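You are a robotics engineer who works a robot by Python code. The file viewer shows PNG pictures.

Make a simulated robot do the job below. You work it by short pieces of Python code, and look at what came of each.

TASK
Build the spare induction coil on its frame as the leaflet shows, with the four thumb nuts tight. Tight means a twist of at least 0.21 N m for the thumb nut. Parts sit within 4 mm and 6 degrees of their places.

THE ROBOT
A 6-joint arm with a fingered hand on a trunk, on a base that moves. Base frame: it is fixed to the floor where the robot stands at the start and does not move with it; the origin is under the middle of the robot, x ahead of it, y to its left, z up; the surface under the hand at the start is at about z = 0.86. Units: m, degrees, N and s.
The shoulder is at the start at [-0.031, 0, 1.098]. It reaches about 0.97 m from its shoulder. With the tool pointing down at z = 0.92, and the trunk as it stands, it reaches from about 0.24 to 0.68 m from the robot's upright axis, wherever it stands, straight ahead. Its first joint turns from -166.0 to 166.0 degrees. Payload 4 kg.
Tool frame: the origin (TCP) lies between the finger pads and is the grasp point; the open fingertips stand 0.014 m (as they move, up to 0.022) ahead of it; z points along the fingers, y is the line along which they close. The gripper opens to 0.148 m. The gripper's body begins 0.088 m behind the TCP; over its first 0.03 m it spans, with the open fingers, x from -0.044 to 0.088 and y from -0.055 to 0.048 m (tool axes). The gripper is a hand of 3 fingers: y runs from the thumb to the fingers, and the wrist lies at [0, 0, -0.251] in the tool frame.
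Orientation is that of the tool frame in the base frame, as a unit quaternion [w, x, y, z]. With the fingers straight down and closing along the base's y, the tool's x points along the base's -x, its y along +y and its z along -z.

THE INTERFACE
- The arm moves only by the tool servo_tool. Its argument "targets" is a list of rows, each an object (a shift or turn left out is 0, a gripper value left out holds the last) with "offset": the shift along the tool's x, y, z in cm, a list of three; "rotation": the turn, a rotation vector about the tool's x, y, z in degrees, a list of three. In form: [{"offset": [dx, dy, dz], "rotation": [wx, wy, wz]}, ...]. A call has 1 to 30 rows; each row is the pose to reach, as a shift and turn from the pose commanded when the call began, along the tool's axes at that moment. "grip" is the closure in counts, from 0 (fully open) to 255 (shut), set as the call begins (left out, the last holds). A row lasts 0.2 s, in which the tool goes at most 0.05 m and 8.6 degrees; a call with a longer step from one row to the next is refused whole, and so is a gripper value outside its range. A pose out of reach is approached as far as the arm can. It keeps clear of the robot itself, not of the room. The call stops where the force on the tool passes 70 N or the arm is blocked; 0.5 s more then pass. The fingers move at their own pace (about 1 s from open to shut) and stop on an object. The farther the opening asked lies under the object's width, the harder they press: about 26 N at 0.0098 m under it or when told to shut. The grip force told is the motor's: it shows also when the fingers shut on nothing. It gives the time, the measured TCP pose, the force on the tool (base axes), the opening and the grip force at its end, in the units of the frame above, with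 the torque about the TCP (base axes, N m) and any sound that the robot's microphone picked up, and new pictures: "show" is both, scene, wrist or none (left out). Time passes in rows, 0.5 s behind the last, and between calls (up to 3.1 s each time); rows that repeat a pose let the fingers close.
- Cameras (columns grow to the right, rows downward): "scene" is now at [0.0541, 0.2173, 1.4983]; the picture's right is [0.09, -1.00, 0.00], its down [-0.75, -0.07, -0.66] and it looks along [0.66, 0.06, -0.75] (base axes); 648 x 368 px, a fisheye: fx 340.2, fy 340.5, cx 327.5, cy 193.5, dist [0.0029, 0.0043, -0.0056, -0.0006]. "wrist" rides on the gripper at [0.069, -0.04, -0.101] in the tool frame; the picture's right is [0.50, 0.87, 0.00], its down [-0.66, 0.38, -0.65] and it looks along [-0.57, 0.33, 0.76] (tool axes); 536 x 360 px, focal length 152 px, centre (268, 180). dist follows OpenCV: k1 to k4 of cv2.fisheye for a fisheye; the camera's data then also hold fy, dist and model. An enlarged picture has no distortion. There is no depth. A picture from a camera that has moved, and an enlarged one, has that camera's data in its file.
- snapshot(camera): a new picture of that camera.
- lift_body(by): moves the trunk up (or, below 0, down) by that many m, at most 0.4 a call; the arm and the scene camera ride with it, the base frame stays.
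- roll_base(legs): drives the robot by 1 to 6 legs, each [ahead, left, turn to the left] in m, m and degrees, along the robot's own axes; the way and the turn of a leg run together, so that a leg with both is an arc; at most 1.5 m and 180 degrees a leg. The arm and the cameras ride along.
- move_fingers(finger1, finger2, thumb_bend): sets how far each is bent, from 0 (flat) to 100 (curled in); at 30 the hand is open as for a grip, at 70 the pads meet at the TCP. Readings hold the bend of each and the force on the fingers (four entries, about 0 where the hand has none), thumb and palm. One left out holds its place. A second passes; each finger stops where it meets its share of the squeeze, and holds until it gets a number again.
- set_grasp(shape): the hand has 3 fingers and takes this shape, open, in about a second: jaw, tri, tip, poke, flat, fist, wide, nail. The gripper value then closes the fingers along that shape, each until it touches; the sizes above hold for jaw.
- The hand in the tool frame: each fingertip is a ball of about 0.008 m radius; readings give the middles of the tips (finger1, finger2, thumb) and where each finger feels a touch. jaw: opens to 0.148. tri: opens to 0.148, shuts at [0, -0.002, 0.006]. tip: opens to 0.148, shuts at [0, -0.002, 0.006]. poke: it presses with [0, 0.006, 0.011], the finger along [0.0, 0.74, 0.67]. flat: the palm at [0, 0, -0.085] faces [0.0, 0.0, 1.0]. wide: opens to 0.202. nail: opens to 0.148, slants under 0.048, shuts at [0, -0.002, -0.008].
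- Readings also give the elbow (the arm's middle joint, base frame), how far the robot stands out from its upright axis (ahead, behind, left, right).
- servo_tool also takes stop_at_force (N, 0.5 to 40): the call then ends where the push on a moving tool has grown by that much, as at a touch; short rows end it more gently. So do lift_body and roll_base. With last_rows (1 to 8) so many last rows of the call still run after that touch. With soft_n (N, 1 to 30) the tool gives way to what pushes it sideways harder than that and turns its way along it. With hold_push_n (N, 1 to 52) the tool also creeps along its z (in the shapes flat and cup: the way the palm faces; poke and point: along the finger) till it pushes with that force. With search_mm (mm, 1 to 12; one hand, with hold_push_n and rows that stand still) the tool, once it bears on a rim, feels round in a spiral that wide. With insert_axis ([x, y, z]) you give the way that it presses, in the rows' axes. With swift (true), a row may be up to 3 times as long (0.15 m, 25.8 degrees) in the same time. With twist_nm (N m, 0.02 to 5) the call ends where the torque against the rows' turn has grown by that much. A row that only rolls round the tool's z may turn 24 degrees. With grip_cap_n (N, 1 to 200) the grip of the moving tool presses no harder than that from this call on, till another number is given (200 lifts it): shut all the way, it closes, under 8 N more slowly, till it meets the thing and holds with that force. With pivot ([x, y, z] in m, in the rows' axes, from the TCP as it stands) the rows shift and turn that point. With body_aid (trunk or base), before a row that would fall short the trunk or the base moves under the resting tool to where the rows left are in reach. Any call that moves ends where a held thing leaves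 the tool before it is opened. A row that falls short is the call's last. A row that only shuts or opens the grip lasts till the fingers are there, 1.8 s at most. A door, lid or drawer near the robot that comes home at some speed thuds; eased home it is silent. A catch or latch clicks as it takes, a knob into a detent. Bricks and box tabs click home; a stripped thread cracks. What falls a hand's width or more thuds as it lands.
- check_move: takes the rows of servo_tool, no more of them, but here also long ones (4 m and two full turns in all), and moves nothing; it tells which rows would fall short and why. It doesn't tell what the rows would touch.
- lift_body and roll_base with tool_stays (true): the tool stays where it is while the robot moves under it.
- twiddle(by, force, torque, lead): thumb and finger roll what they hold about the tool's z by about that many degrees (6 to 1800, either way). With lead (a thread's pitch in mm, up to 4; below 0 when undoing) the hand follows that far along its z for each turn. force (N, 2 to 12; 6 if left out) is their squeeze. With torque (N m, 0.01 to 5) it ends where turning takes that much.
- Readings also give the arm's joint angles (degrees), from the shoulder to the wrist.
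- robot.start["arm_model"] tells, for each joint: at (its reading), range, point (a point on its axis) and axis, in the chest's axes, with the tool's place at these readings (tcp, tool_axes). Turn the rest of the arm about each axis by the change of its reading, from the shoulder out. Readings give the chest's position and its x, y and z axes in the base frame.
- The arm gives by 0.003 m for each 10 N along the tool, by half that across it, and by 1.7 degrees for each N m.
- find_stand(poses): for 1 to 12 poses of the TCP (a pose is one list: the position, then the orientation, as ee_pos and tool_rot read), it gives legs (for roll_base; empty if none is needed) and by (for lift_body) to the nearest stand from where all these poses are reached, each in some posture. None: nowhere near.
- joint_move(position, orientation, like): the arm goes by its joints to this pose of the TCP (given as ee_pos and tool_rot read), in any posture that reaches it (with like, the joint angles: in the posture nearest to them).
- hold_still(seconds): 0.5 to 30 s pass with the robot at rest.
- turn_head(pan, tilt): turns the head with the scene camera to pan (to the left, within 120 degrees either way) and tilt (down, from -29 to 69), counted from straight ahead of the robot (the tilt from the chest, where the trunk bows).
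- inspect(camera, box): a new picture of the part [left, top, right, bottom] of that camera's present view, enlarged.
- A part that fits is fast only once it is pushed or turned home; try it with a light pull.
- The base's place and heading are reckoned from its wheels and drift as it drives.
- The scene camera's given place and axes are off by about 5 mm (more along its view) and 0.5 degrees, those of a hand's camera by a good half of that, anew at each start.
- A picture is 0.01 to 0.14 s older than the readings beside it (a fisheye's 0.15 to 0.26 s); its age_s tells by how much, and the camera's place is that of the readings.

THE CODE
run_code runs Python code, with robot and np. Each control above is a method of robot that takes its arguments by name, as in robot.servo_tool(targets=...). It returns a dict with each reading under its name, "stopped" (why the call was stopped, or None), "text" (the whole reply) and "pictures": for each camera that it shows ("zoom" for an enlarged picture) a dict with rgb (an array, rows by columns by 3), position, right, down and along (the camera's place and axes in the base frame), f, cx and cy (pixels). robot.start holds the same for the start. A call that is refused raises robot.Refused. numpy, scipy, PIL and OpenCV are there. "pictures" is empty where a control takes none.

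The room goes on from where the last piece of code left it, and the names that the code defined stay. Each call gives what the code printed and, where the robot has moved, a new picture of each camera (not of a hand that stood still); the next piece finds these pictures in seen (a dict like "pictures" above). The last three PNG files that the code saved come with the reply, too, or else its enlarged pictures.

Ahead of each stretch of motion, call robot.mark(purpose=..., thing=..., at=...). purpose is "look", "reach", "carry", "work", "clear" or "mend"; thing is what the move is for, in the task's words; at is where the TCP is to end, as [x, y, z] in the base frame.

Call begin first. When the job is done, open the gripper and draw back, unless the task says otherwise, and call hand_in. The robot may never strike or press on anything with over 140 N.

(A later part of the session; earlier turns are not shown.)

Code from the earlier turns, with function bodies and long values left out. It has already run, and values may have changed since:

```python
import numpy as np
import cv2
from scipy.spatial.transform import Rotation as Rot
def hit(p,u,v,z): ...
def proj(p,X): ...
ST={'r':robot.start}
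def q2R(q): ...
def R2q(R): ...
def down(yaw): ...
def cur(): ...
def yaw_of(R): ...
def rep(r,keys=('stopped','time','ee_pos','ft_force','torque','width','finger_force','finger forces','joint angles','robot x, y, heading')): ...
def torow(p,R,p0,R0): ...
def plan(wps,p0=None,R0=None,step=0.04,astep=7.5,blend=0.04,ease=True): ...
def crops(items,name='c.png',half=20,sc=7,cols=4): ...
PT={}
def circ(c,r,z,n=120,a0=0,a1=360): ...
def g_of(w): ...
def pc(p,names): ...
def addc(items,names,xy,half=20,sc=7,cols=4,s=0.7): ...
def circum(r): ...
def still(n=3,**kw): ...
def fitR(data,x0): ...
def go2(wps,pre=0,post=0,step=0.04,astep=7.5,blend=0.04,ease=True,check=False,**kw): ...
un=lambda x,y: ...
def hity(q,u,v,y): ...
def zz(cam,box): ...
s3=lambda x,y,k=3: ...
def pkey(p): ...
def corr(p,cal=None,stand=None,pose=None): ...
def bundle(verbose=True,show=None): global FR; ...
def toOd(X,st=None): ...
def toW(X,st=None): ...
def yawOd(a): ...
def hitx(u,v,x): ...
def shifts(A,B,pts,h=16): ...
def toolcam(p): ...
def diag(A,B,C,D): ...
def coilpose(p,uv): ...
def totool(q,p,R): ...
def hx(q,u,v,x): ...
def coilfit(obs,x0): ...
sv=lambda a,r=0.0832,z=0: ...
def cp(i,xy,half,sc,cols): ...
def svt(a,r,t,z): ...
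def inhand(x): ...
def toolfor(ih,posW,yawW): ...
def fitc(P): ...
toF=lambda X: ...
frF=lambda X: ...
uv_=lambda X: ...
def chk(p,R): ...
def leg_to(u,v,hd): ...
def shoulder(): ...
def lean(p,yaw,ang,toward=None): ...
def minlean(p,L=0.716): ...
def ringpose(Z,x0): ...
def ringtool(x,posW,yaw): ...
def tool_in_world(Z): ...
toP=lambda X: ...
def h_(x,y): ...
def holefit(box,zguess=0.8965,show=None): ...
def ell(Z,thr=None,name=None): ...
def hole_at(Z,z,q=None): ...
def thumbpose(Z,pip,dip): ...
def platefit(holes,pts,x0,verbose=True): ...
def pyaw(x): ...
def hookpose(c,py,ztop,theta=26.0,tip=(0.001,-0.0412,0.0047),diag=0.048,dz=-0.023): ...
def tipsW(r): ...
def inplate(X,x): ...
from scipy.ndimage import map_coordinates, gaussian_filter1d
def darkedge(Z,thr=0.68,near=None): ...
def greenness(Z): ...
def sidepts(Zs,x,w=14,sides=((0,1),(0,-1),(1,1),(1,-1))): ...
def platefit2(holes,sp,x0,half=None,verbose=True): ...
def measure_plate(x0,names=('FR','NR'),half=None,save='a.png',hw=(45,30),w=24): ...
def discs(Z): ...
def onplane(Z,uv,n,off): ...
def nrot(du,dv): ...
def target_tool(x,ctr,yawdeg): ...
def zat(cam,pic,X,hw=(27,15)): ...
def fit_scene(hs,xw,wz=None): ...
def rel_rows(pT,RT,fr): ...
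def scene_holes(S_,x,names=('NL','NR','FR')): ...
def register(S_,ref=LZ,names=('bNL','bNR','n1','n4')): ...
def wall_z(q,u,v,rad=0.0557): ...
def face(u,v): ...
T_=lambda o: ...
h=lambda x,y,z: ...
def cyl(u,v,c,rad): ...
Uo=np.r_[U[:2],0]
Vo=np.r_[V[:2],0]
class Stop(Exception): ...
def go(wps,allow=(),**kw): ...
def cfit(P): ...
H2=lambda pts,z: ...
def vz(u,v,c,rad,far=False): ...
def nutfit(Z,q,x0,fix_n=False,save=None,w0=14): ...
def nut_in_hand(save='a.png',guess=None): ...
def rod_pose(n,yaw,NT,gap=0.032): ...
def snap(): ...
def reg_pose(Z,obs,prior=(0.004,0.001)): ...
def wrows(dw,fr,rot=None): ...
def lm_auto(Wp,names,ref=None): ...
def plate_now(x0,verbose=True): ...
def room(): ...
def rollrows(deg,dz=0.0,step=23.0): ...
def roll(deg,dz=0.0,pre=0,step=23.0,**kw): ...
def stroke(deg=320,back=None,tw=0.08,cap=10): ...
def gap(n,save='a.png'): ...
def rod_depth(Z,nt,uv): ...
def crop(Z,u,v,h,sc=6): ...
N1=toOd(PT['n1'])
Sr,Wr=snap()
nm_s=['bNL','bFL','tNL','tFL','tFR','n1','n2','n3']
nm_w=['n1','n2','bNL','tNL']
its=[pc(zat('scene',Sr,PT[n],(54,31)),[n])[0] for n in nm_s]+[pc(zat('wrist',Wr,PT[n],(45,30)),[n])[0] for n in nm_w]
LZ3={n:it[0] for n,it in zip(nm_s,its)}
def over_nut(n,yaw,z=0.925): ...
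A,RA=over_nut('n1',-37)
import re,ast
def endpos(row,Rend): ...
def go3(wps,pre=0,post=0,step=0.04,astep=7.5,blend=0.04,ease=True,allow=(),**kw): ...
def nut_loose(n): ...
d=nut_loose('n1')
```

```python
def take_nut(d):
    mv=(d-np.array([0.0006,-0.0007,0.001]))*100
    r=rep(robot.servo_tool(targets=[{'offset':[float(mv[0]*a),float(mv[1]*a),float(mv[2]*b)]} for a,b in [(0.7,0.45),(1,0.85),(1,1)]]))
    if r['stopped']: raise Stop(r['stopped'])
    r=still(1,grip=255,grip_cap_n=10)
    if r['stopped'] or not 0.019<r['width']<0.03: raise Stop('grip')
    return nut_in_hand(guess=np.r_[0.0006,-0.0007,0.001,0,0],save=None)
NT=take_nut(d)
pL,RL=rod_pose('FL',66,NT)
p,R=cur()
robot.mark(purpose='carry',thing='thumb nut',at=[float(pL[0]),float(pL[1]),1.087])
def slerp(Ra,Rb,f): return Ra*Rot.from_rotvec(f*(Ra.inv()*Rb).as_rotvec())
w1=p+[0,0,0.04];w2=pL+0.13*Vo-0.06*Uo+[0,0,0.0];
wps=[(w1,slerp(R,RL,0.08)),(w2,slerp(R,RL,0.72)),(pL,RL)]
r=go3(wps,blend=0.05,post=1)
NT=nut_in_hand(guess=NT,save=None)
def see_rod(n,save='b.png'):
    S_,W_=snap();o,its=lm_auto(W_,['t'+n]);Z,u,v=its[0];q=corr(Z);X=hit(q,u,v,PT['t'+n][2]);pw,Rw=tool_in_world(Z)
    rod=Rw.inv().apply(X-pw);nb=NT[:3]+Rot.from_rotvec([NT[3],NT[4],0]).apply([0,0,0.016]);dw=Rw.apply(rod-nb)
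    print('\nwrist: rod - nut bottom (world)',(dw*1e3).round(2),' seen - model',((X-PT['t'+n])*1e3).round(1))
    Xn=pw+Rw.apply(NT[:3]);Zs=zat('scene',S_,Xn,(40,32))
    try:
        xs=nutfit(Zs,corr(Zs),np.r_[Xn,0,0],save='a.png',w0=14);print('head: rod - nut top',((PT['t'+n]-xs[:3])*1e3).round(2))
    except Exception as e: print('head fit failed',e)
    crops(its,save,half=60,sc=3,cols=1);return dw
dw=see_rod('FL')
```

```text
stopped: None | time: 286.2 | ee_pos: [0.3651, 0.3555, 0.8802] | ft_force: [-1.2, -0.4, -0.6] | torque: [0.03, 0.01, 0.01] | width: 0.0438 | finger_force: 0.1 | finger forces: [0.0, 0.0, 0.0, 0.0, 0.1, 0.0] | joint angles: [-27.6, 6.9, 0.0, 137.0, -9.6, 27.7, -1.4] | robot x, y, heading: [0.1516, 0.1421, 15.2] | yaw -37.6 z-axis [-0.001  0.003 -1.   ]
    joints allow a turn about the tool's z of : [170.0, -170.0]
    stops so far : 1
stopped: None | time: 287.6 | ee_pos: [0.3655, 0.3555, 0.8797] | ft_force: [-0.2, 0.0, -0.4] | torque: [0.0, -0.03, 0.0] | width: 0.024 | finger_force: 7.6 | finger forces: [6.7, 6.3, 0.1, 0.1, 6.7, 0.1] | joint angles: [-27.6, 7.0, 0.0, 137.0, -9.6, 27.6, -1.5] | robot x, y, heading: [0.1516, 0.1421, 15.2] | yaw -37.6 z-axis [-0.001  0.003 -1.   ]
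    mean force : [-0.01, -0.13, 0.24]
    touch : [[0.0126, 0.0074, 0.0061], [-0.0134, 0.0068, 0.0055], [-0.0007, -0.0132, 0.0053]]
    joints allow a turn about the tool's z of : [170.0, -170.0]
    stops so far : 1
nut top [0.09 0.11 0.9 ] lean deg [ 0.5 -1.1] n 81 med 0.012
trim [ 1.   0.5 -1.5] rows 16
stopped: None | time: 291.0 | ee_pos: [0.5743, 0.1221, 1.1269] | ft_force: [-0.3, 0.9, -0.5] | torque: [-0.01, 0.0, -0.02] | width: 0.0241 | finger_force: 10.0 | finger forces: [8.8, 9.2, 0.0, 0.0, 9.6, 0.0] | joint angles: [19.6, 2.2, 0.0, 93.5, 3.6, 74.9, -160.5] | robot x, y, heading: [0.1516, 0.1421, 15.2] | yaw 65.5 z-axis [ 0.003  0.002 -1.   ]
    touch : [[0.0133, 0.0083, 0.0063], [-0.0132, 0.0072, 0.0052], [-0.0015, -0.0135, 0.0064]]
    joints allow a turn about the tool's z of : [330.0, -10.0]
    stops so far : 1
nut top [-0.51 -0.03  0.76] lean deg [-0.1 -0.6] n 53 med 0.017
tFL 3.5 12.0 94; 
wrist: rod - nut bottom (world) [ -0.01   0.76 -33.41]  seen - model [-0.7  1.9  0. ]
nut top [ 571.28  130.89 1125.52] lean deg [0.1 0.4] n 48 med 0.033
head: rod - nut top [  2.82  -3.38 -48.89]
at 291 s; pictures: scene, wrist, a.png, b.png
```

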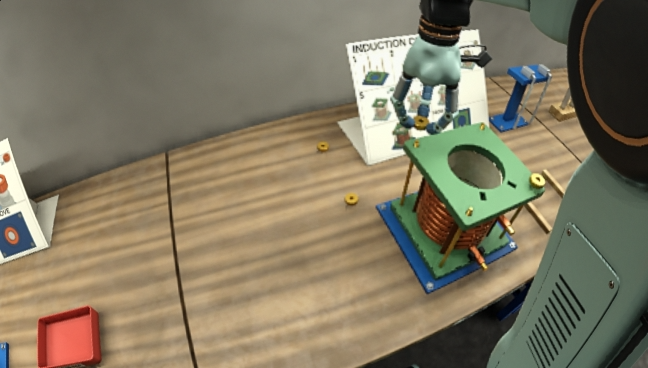

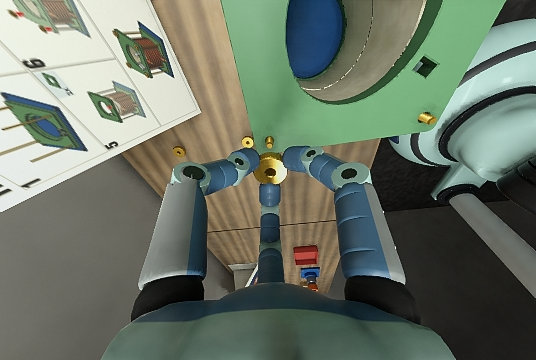

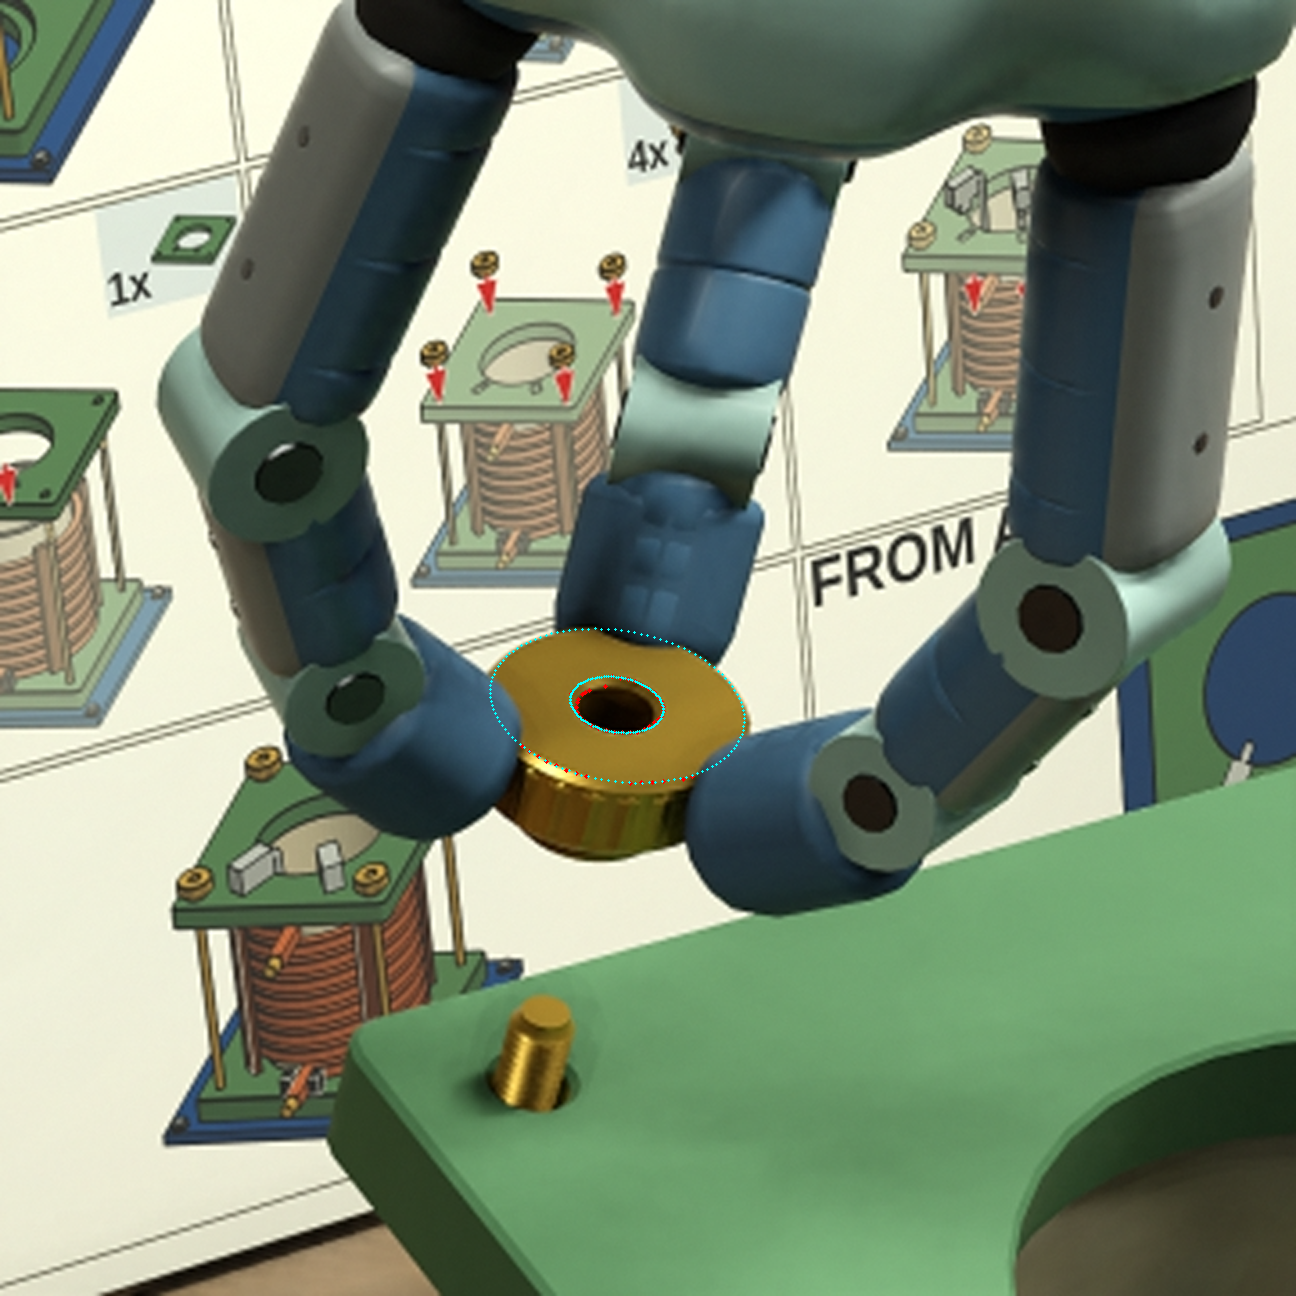

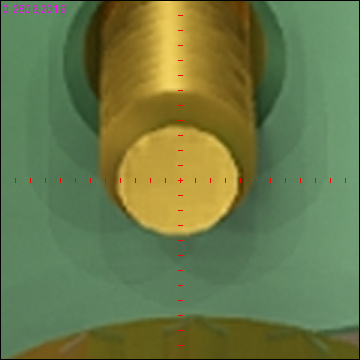

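```python
def see_rod(n,others=('tNL','tFL','tFR','tNR'),save='b.png',head=True):
    S_,W_=snap();names=['t'+n]+[m for m in others if m!='t'+n]
    o,its=lm_auto(W_,names);print()
    pw,Rw=reg_pose(o[0][1],o);Z,u,v=its[0]
    X=hit(corr(Z),u,v,PT['t'+n][2]);rod=Rw.inv().apply(X-pw);nb=NT[:3]+Rot.from_rotvec([NT[3],NT[4],0]).apply([0,0,0.016]);dw=Rw.apply(rod-nb)
    print('wrist: rod - nut bottom (world)',(dw*1e3).round(2))
    crops(its,save,half=50,sc=3,cols=4)
    if head:
      try:
        Xn=pw+Rw.apply(NT[:3]);Zs=zat('scene',S_,Xn-[0,0,0.02],(44,36));q=corr(Zs)
        xs=nutfit(Zs,q,np.r_[Xn,0,0],fix_n=True,save='a.png',w0=14);un=proj(q,xs[:3])[0]
        T=PT['t'+n];u,v=proj(q,T)[0];a=cv2.GaussianBlur(np.array(Zs['rgb'],np.float32),(0,0),0.8)
        e=proj(q,circ(T,0.003,T[2],40))-[u,v];gx=cv2.Sobel(a,cv2.CV_32F,1,0);gy=cv2.Sobel(a,cv2.CV_32F,0,1);g=np.sqrt((gx**2+gy**2).sum(2))
        gold=((a[:,:,0]>1.25*a[:,:,2])&(a[:,:,0]>0.95*a[:,:,1])).astype(float);S=np.arange(-10,10.1,0.5);DU,DV=np.meshgrid(S,S)
        samp=lambda im,pts:map_coordinates(im,[(v+DV)[...,None]+pts[:,1],(u+DU)[...,None]+pts[:,0]],order=1,mode='nearest')
        inner=np.r_[e[::2]*0.6,e[::4]*0.3];sc=np.minimum(samp(g,e),120).mean(-1)-1.5*samp(g,inner).mean(-1)-200*(1-samp(gold,inner).mean(-1))
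        i,j=np.unravel_index(np.argmax(sc),sc.shape)
        Xh=hit(q,un[0]-S[j],un[1]-S[i],Xn[2]);print('head: rod px',(u+S[j])*2,(v+S[i])*2,'rod - nut top',((T-Xh)*1e3).round(2))
      except Exception as ex: print('head check failed',ex)
    return dw
dw=see_rod('FL',others=('tNL',))
e,_=endpos({'offset':[0,0,0]},cur()[1]);print('commanded - read',((e-cur()[0])*1e3).round(1))
```

```text
tFL 3.5 11.5 94; tNL -0.5 14.5 113; 
pose fix [ 0.18 -0.02 -0.07] [-0.4 -1.1 -0.4] res [-0.1 -0.1  0.  -0. ]
wrist: rod - nut bottom (world) [  0.09   0.25 -32.8 ]
nut top [ 575.96  128.72 1121.83] lean deg [-0. -0.] n 47 med 0.094
head: rod px 567.1433634450428 856.9724029896073 rod - nut top [  3.5   -2.92 -48.8 ]
commanded - read [ 0.1  0.  -0.8]
at 291 s; pictures: scene, wrist, b.png, a.png
```

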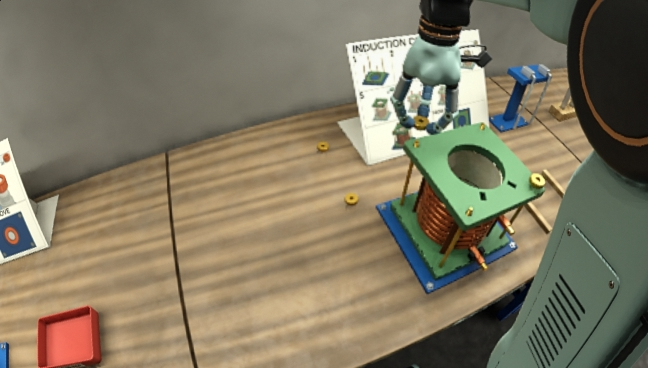

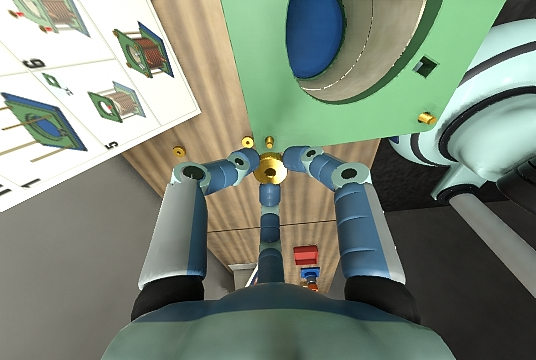

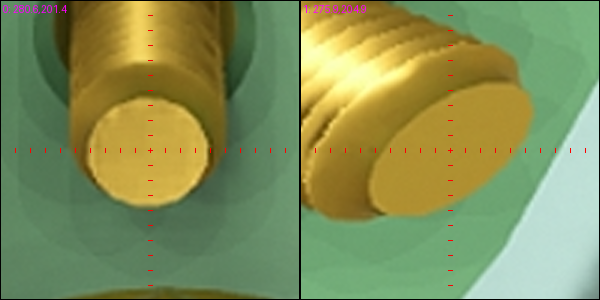

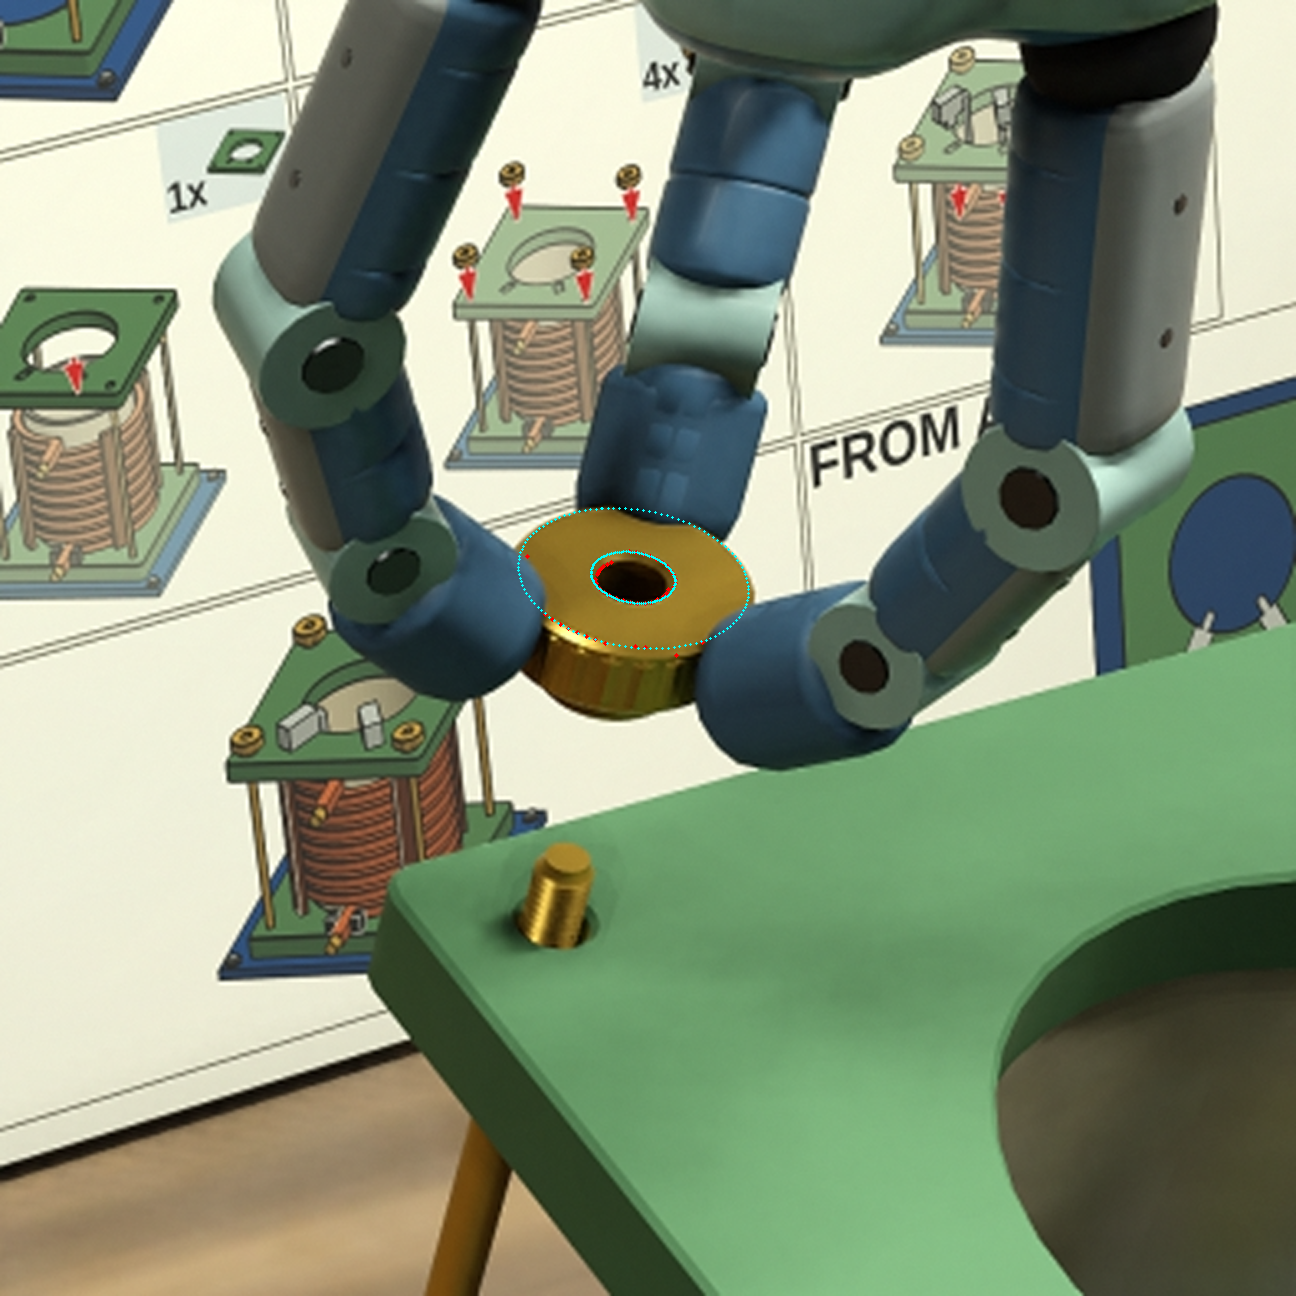

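```python
r=rep(robot.servo_tool(targets=wrows(np.array([0.0,0.0,-0.026]),[0.4,0.8,1,1])))
def head_off(n,S_,zn,hw=(30,24)):
    T=PT['t'+n];Xn=np.r_[T[:2],zn];Zs=zat('scene',S_,Xn,hw);q=corr(Zs)
    xs=nutfit(Zs,q,np.r_[Xn,0,0],fix_n=True,save='a.png',w0=20);Xh=hit(q,*proj(q,xs[:3])[0],zn);print('head: rod - nut top',((T-Xh)*1e3).round(2));return T-Xh
S_,W_=snap();register(S_,LZ3,('bNL','bFL','tNL','n2','n3'))
o,its=lm_auto(W_,['tNL']);pw,Rw=reg_pose(o[0][1],o);NT=nut_in_hand(guess=NT,save=None);Xn=pw+Rw.apply(NT[:3]);print('wrist: rod - nut top',((PT['tFL']-Xn)*1e3).round(2))
head_off('FL',S_,Xn[2])
```

```text
stopped: None | time: 291.9 | ee_pos: [0.574, 0.1227, 1.1007] | ft_force: [-0.1, -0.3, -0.6] | torque: [-0.04, -0.01, -0.01] | width: 0.0241 | finger_force: 10.9 | finger forces: [8.9, 9.2, 0.1, 0.0, 9.6, 0.0] | joint angles: [19.2, 2.9, 0.0, 96.8, 3.5, 70.9, -160.2] | robot x, y, heading: [0.1516, 0.1421, 15.2] | yaw 65.4 z-axis [ 0.004  0.    -1.   ]
    touch : [[0.0126, 0.0077, 0.006], [-0.0131, 0.0068, 0.0056], [-0.0013, -0.0139, 0.0058]]
    joints allow a turn about the tool's z of : [330.0, -10.0]
    stops so far : 1
bNL 0.96 [-0.1 -0.9]; bFL 0.99 [-1.4 -1.7]; tNL 0.98 [-1.  -2.2]; n2 0.99 [-1.2 -1.6]; n3 1.0 [-1.3 -1.5]; 
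tNL 12.0 -3.0 114; pose fix [-0.02 -0.1  -0.  ] [-0.3  0.1  0.4] res [-0.  0.]
nut top [-0.55 -0.    0.82] lean deg [-0.2 -0.6] n 53 med 0.009
wrist: rod - nut top [  1.02  -0.44 -23.4 ]
nut top [ 574.39  128.   1103.29] lean deg [ 0. -0.] n 43 med 0.069
head: rod - nut top [ -4.15   1.32 -23.4 ]
at 292 s; pictures: scene, wrist, a.png
```

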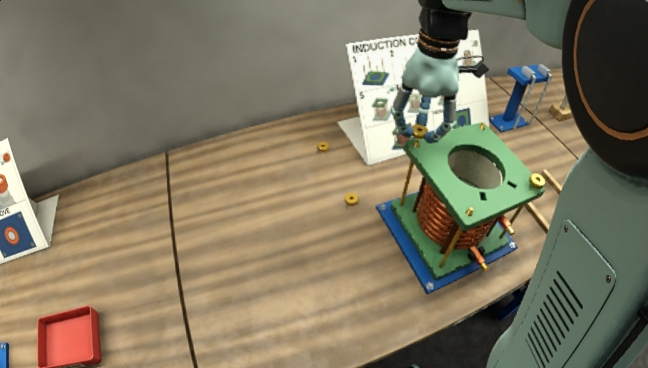

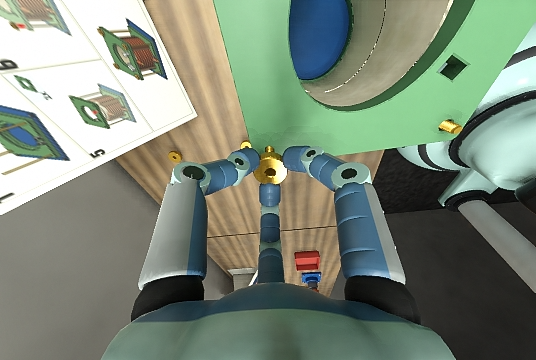

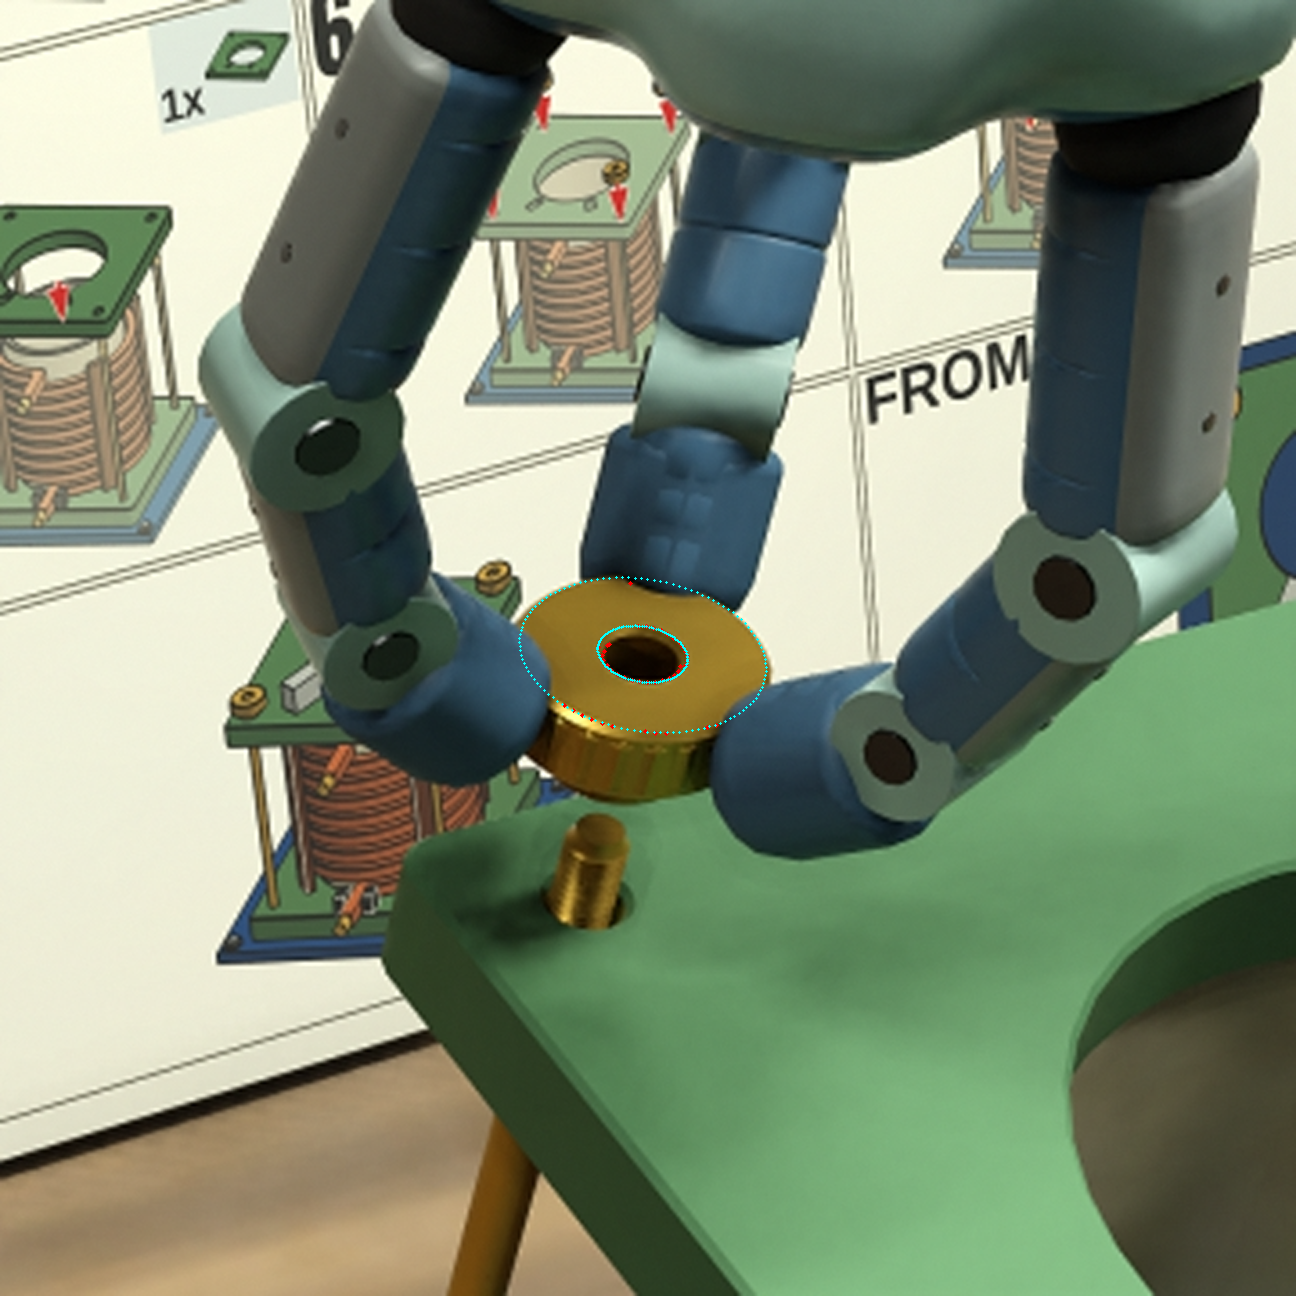

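```python
def seat_nut(dw,gap):
    zs=list(np.arange(0.003,gap+0.0105,0.003))
    rows=[wrows(np.array([dw[0],dw[1],-z]),[1])[0] for z in zs]
    z0=cur()[0][2];r=rep(robot.servo_tool(targets=rows,stop_at_force=3));print('sank',round((z0-r['ee_pos'][2]-gap)*1e3,1),'mm past the rod tip');return r
def rod_in_nut(save='a.png'):
    global NT
    NT=nut_in_hand(guess=NT,save=save);Z=zz('wrist',[232,142,304,190]);t=toolcam(Z)
    a=cv2.GaussianBlur(np.array(Z['rgb'],np.float32),(0,0),0.8);ds=np.arange(0.0015,0.0115,0.00005);e=-t['position'][:2]+NT[:2];e/=np.linalg.norm(e);a0=np.arctan2(e[1],e[0]);sc=[]
    for dd in ds:
        ang=a0+np.linspace(-0.6,0.6,15);f=lambda rad:proj(t,np.c_[NT[0]+rad*np.cos(ang),NT[1]+rad*np.sin(ang),np.full(15,NT[2]+dd)])
        i_,o_=f(0.00285),f(0.00315);g=lambda P:map_coordinates(a[:,:,0],[P[:,1],P[:,0]],order=1)
        top=np.array([hit(t,*uv,NT[2]+0.0008) for uv in i_]);ok=np.linalg.norm(top[:,:2]-NT[:2],axis=1)<0.0042
        sc.append((np.log(g(i_)+8)-np.log(g(o_)+8))[ok].sum()/15)
    k=int(np.argmax(sc));print('rod tip %.2f mm under the nut top (score %.2f)'%(ds[k]*1e3,sc[k]));return ds[k]
r=seat_nut([0.0004,-0.0002],0.0074)
rod_in_nut()
```

```text
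stopped: stopped in row 5: the force on the tool changed by as much as was asked; the commanded pose now lies on the row's line, as far along as the tool got | time: 293.7 | ee_pos: [0.5736, 0.1218, 1.0865] | ft_force: [-1.4, -1.0, 0.7] | torque: [-0.02, 0.0, -0.02] | width: 0.024 | finger_force: 10.0 | finger forces: [9.6, 9.6, 0.0, 0.0, 9.6, 0.1] | joint angles: [19.1, 3.5, 0.0, 98.5, 3.5, 68.6, -160.2] | robot x, y, heading: [0.1516, 0.1421, 15.2] | yaw 65.4 z-axis [ 0.003  0.002 -1.   ]
    touch : [[0.0132, 0.008, 0.006], [-0.0127, 0.0072, 0.0061], [-0.0006, -0.0123, 0.0064]]
    joints allow a turn about the tool's z of : [330.0, -10.0]
    stops so far : 1
    stopped in row 5 : the force on the tool changed by as much as was asked; the commanded pose now lies on the row's line, as far along as the tool got
sank 6.8 mm past the rod tip
nut top [-0.38  0.13  0.64] lean deg [-0.1 -0.3] n 52 med 0.021
rod tip 9.05 mm under the nut top (score 0.04)
at 294 s; pictures: scene, wrist, a.png
```

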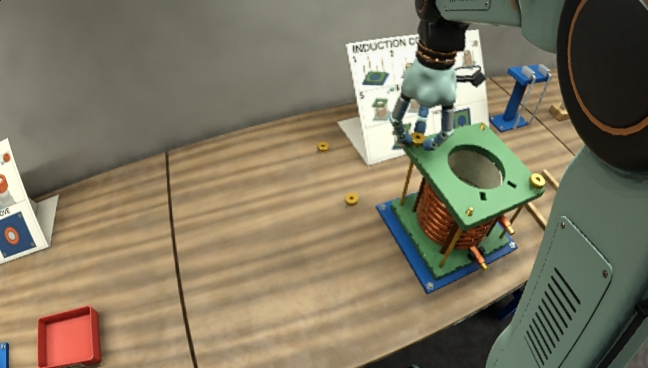

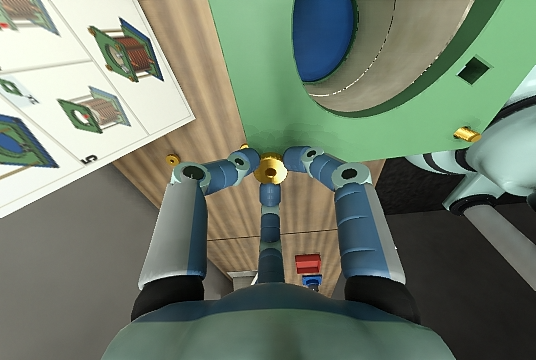

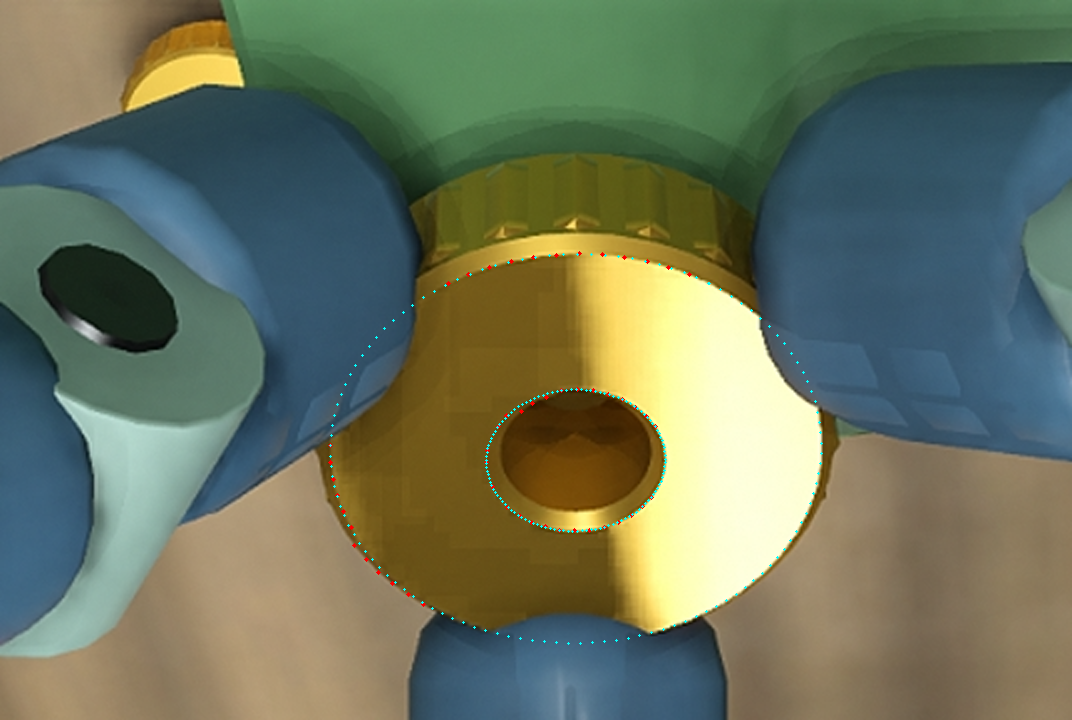

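```python
robot.mark(purpose='work',thing='thumb nut',at=[0.5736,0.1218,1.081])
def rundown(n=4,first=320):
    r=roll(first,dz=0.00125*first/360,twist_nm=0.1)
    if r['stopped']: raise Stop(r['stopped'])
    for k in range(n-1):
        r=stroke(320,tw=0.1)
        if r['stopped']: raise Stop(r['stopped'])
    return r
_rep=rep
def rep(r,keys=('stopped','time','ee_pos','ft_force','torque','width','finger forces','joint angles')):
    ST['r']=r;print(' | '.join(f"{r.get(k)}" for k in keys),'| yaw %.1f'%yaw_of(q2R(r['tool_rot'])),*[f'| {k}: {r[k]}' for k in r if k not in robot.start and k not in('pictures','text','stops so far','touch') and not k.startswith(('stopped in','joints allow'))]);return r
r=rundown(4)
rod_in_nut()
```

```text
None | 297.0 | [0.5747, 0.1214, 1.0842] | [0.5, -0.1, 0.3] | [0.06, 0.0, 0.03] | 0.0245 | [9.3, 9.5, 0.1, 0.0, 9.4, 0.0] | [19.0, 3.8, 0.0, 98.3, 3.4, 68.7, 159.8] | yaw 105.4
None | 301.2 | [0.5739, 0.1227, 1.0853] | [-0.7, -0.3, 0.6] | [0.04, -0.01, -0.01] | 0.0371 | [0.0, 0.0, 0.0, 0.1, 0.0, 0.0] | [18.8, 3.8, 0.0, 98.3, 3.1, 68.7, -160.0] | yaw 65.5
None | 302.3 | [0.576, 0.1217, 1.0847] | [0.4, -1.0, 0.0] | [0.0, 0.04, 0.04] | 0.025 | [7.0, 6.1, 0.0, 0.0, 5.9, 0.1] | [18.8, 3.8, 0.0, 98.4, 3.1, 68.6, -159.8] | yaw 65.2 | mean force: [0.06, -0.45, -0.03]
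None | 305.9 | [0.5747, 0.1222, 1.0829] | [1.5, 0.5, -0.7] | [0.02, 0.01, 0.01] | 0.0243 | [6.7, 6.6, 0.0, 0.1, 6.1, 0.1] | [19.0, 3.8, 0.0, 98.5, 3.5, 68.5, 159.9] | yaw 105.2
None | 310.1 | [0.5756, 0.1228, 1.083] | [-0.1, 0.4, -0.2] | [-0.02, 0.04, 0.02] | 0.0374 | [0.0, 0.1, 0.0, 0.0, 0.1, 0.1] | [18.9, 3.6, 0.0, 98.8, 3.4, 68.1, -160.0] | yaw 65.3
None | 311.2 | [0.5747, 0.1221, 1.0824] | [0.3, -1.4, -0.3] | [-0.04, -0.01, -0.02] | 0.0251 | [6.0, 5.7, 0.0, 0.0, 6.1, 0.1] | [18.9, 3.7, 0.0, 98.8, 3.4, 68.0, -159.8] | yaw 65.1 | mean force: [0.04, -0.17, 0.32]
None | 314.7 | [0.5747, 0.1207, 1.0818] | [1.3, -2.0, 0.0] | [-0.02, -0.03, 0.05] | 0.0242 | [7.7, 6.3, 0.1, 0.0, 7.0, 0.0] | [18.9, 3.8, 0.0, 98.8, 3.5, 68.1, 160.1] | yaw 105.1
None | 319.0 | [0.5746, 0.1207, 1.0819] | [0.5, 0.3, 0.2] | [-0.01, 0.0, 0.03] | 0.0389 | [0.0, 0.1, 0.0, 0.0, 0.1, 0.0] | [18.9, 3.8, 0.0, 98.7, 3.3, 68.2, -160.2] | yaw 65.4
None | 320.3 | [0.5746, 0.1205, 1.0814] | [0.1, -1.0, 0.2] | [-0.05, 0.02, 0.01] | 0.0252 | [6.6, 6.1, 0.0, 0.0, 6.4, 0.1] | [18.9, 3.8, 0.0, 98.7, 3.3, 68.1, -160.0] | yaw 65.3 | mean force: [0.17, -0.31, 0.3]
None | 323.8 | [0.5741, 0.1211, 1.0816] | [0.9, -2.9, -0.8] | [0.04, 0.0, 0.06] | 0.0252 | [8.9, 9.5, 0.1, 0.1, 8.5, 0.0] | [18.9, 4.0, 0.0, 98.7, 3.3, 68.1, 160.5] | yaw 104.8
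nut top [-0.88  0.23 -0.41] lean deg [-0.  -0.2] n 73 med 0.017
rod tip 4.45 mm under the nut top (score 0.75)
at 324 s; pictures: scene, wrist, a.png
```

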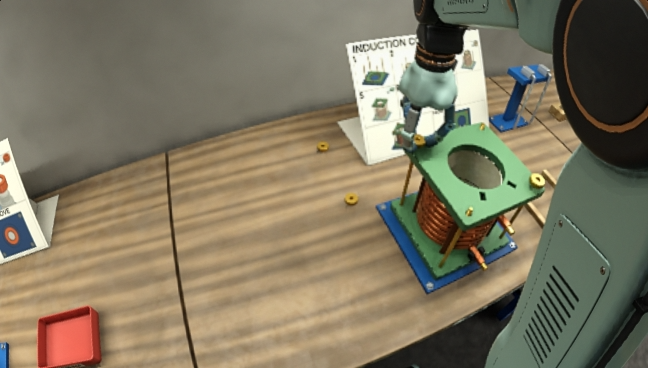

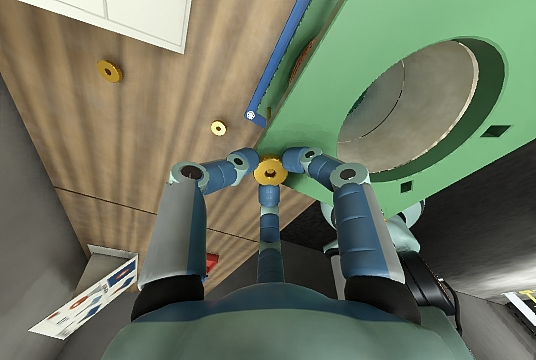

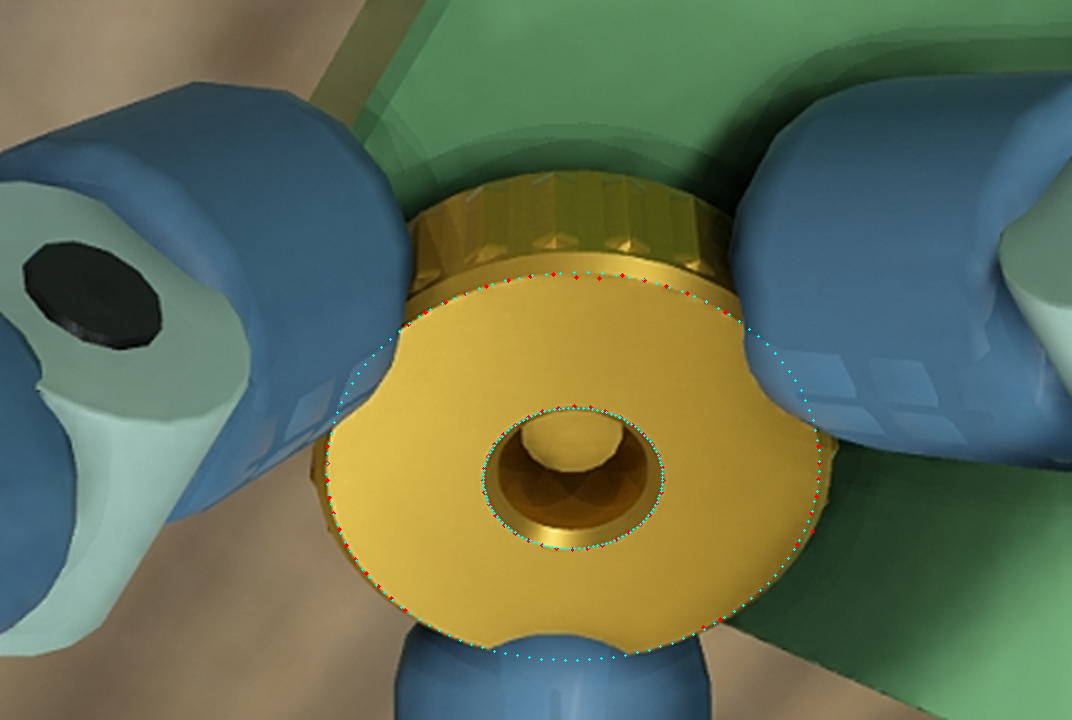

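```python
print(ST['r']['text'])
S_,W_=snap()
from PIL import Image
Image.fromarray(np.array(S_['rgb'],np.uint8)).resize((1296,736)).save('b.png')
Image.fromarray(np.array(W_['rgb'],np.uint8)).resize((1072,720)).save('c.png')
rod_in_nut()
print(NT)
```

```text
time: 323.8
ee_pos: [0.5741, 0.1211, 1.0816]
tool_rot: [0.002, 0.792, -0.61, 0.0]
ft_force: [0.9, -2.9, -0.8]
torque: [0.04, 0.0, 0.06]
width: 0.0252
finger_force: 10.1
shape: tip
bend: [64.0, 63.0, 63.0]
finger forces: [8.9, 9.5, 0.1, 0.1, 8.5, 0.0]
fingertips: [[0.0156, 0.0103, 0.0063], [-0.0181, 0.0093, 0.0059], [0.0002, -0.0183, 0.0055]]
touch: [[0.01, 0.0083, 0.0056], [-0.0126, 0.0072, 0.0058], [-0.0017, -0.0141, 0.0052]]
joint angles: [18.9, 4.0, 0.0, 98.7, 3.3, 68.1, 160.5]
elbow: [0.2414, 0.1489, 1.4244]
joints allow a turn about the tool's z of: [10.0, -330.0]
trunk travel left (down, up): [-0.222, 0.094]
robot x, y, heading: [0.1515, 0.1421, 15.2]
stands out: [0.467, 0.303, 0.355, 0.26]
chest position: [0.0891, 0.127, 1.0743]
chest axes: [[0.9509, 0.2587, -0.1698], [-0.2624, 0.965, 0.0004], [0.164, 0.0442, 0.9855]]
head pan, tilt: [-21.9, 50.0]
stops so far: 1
nut top [-0.89  0.24 -0.41] lean deg [ 0.  -0.3] n 74 med 0.015
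rod tip 4.45 mm under the nut top (score 0.75)
[-0.0009  0.0002 -0.0004  0.0002 -0.0046]
at 324 s; pictures: b.png, c.png, a.png
```

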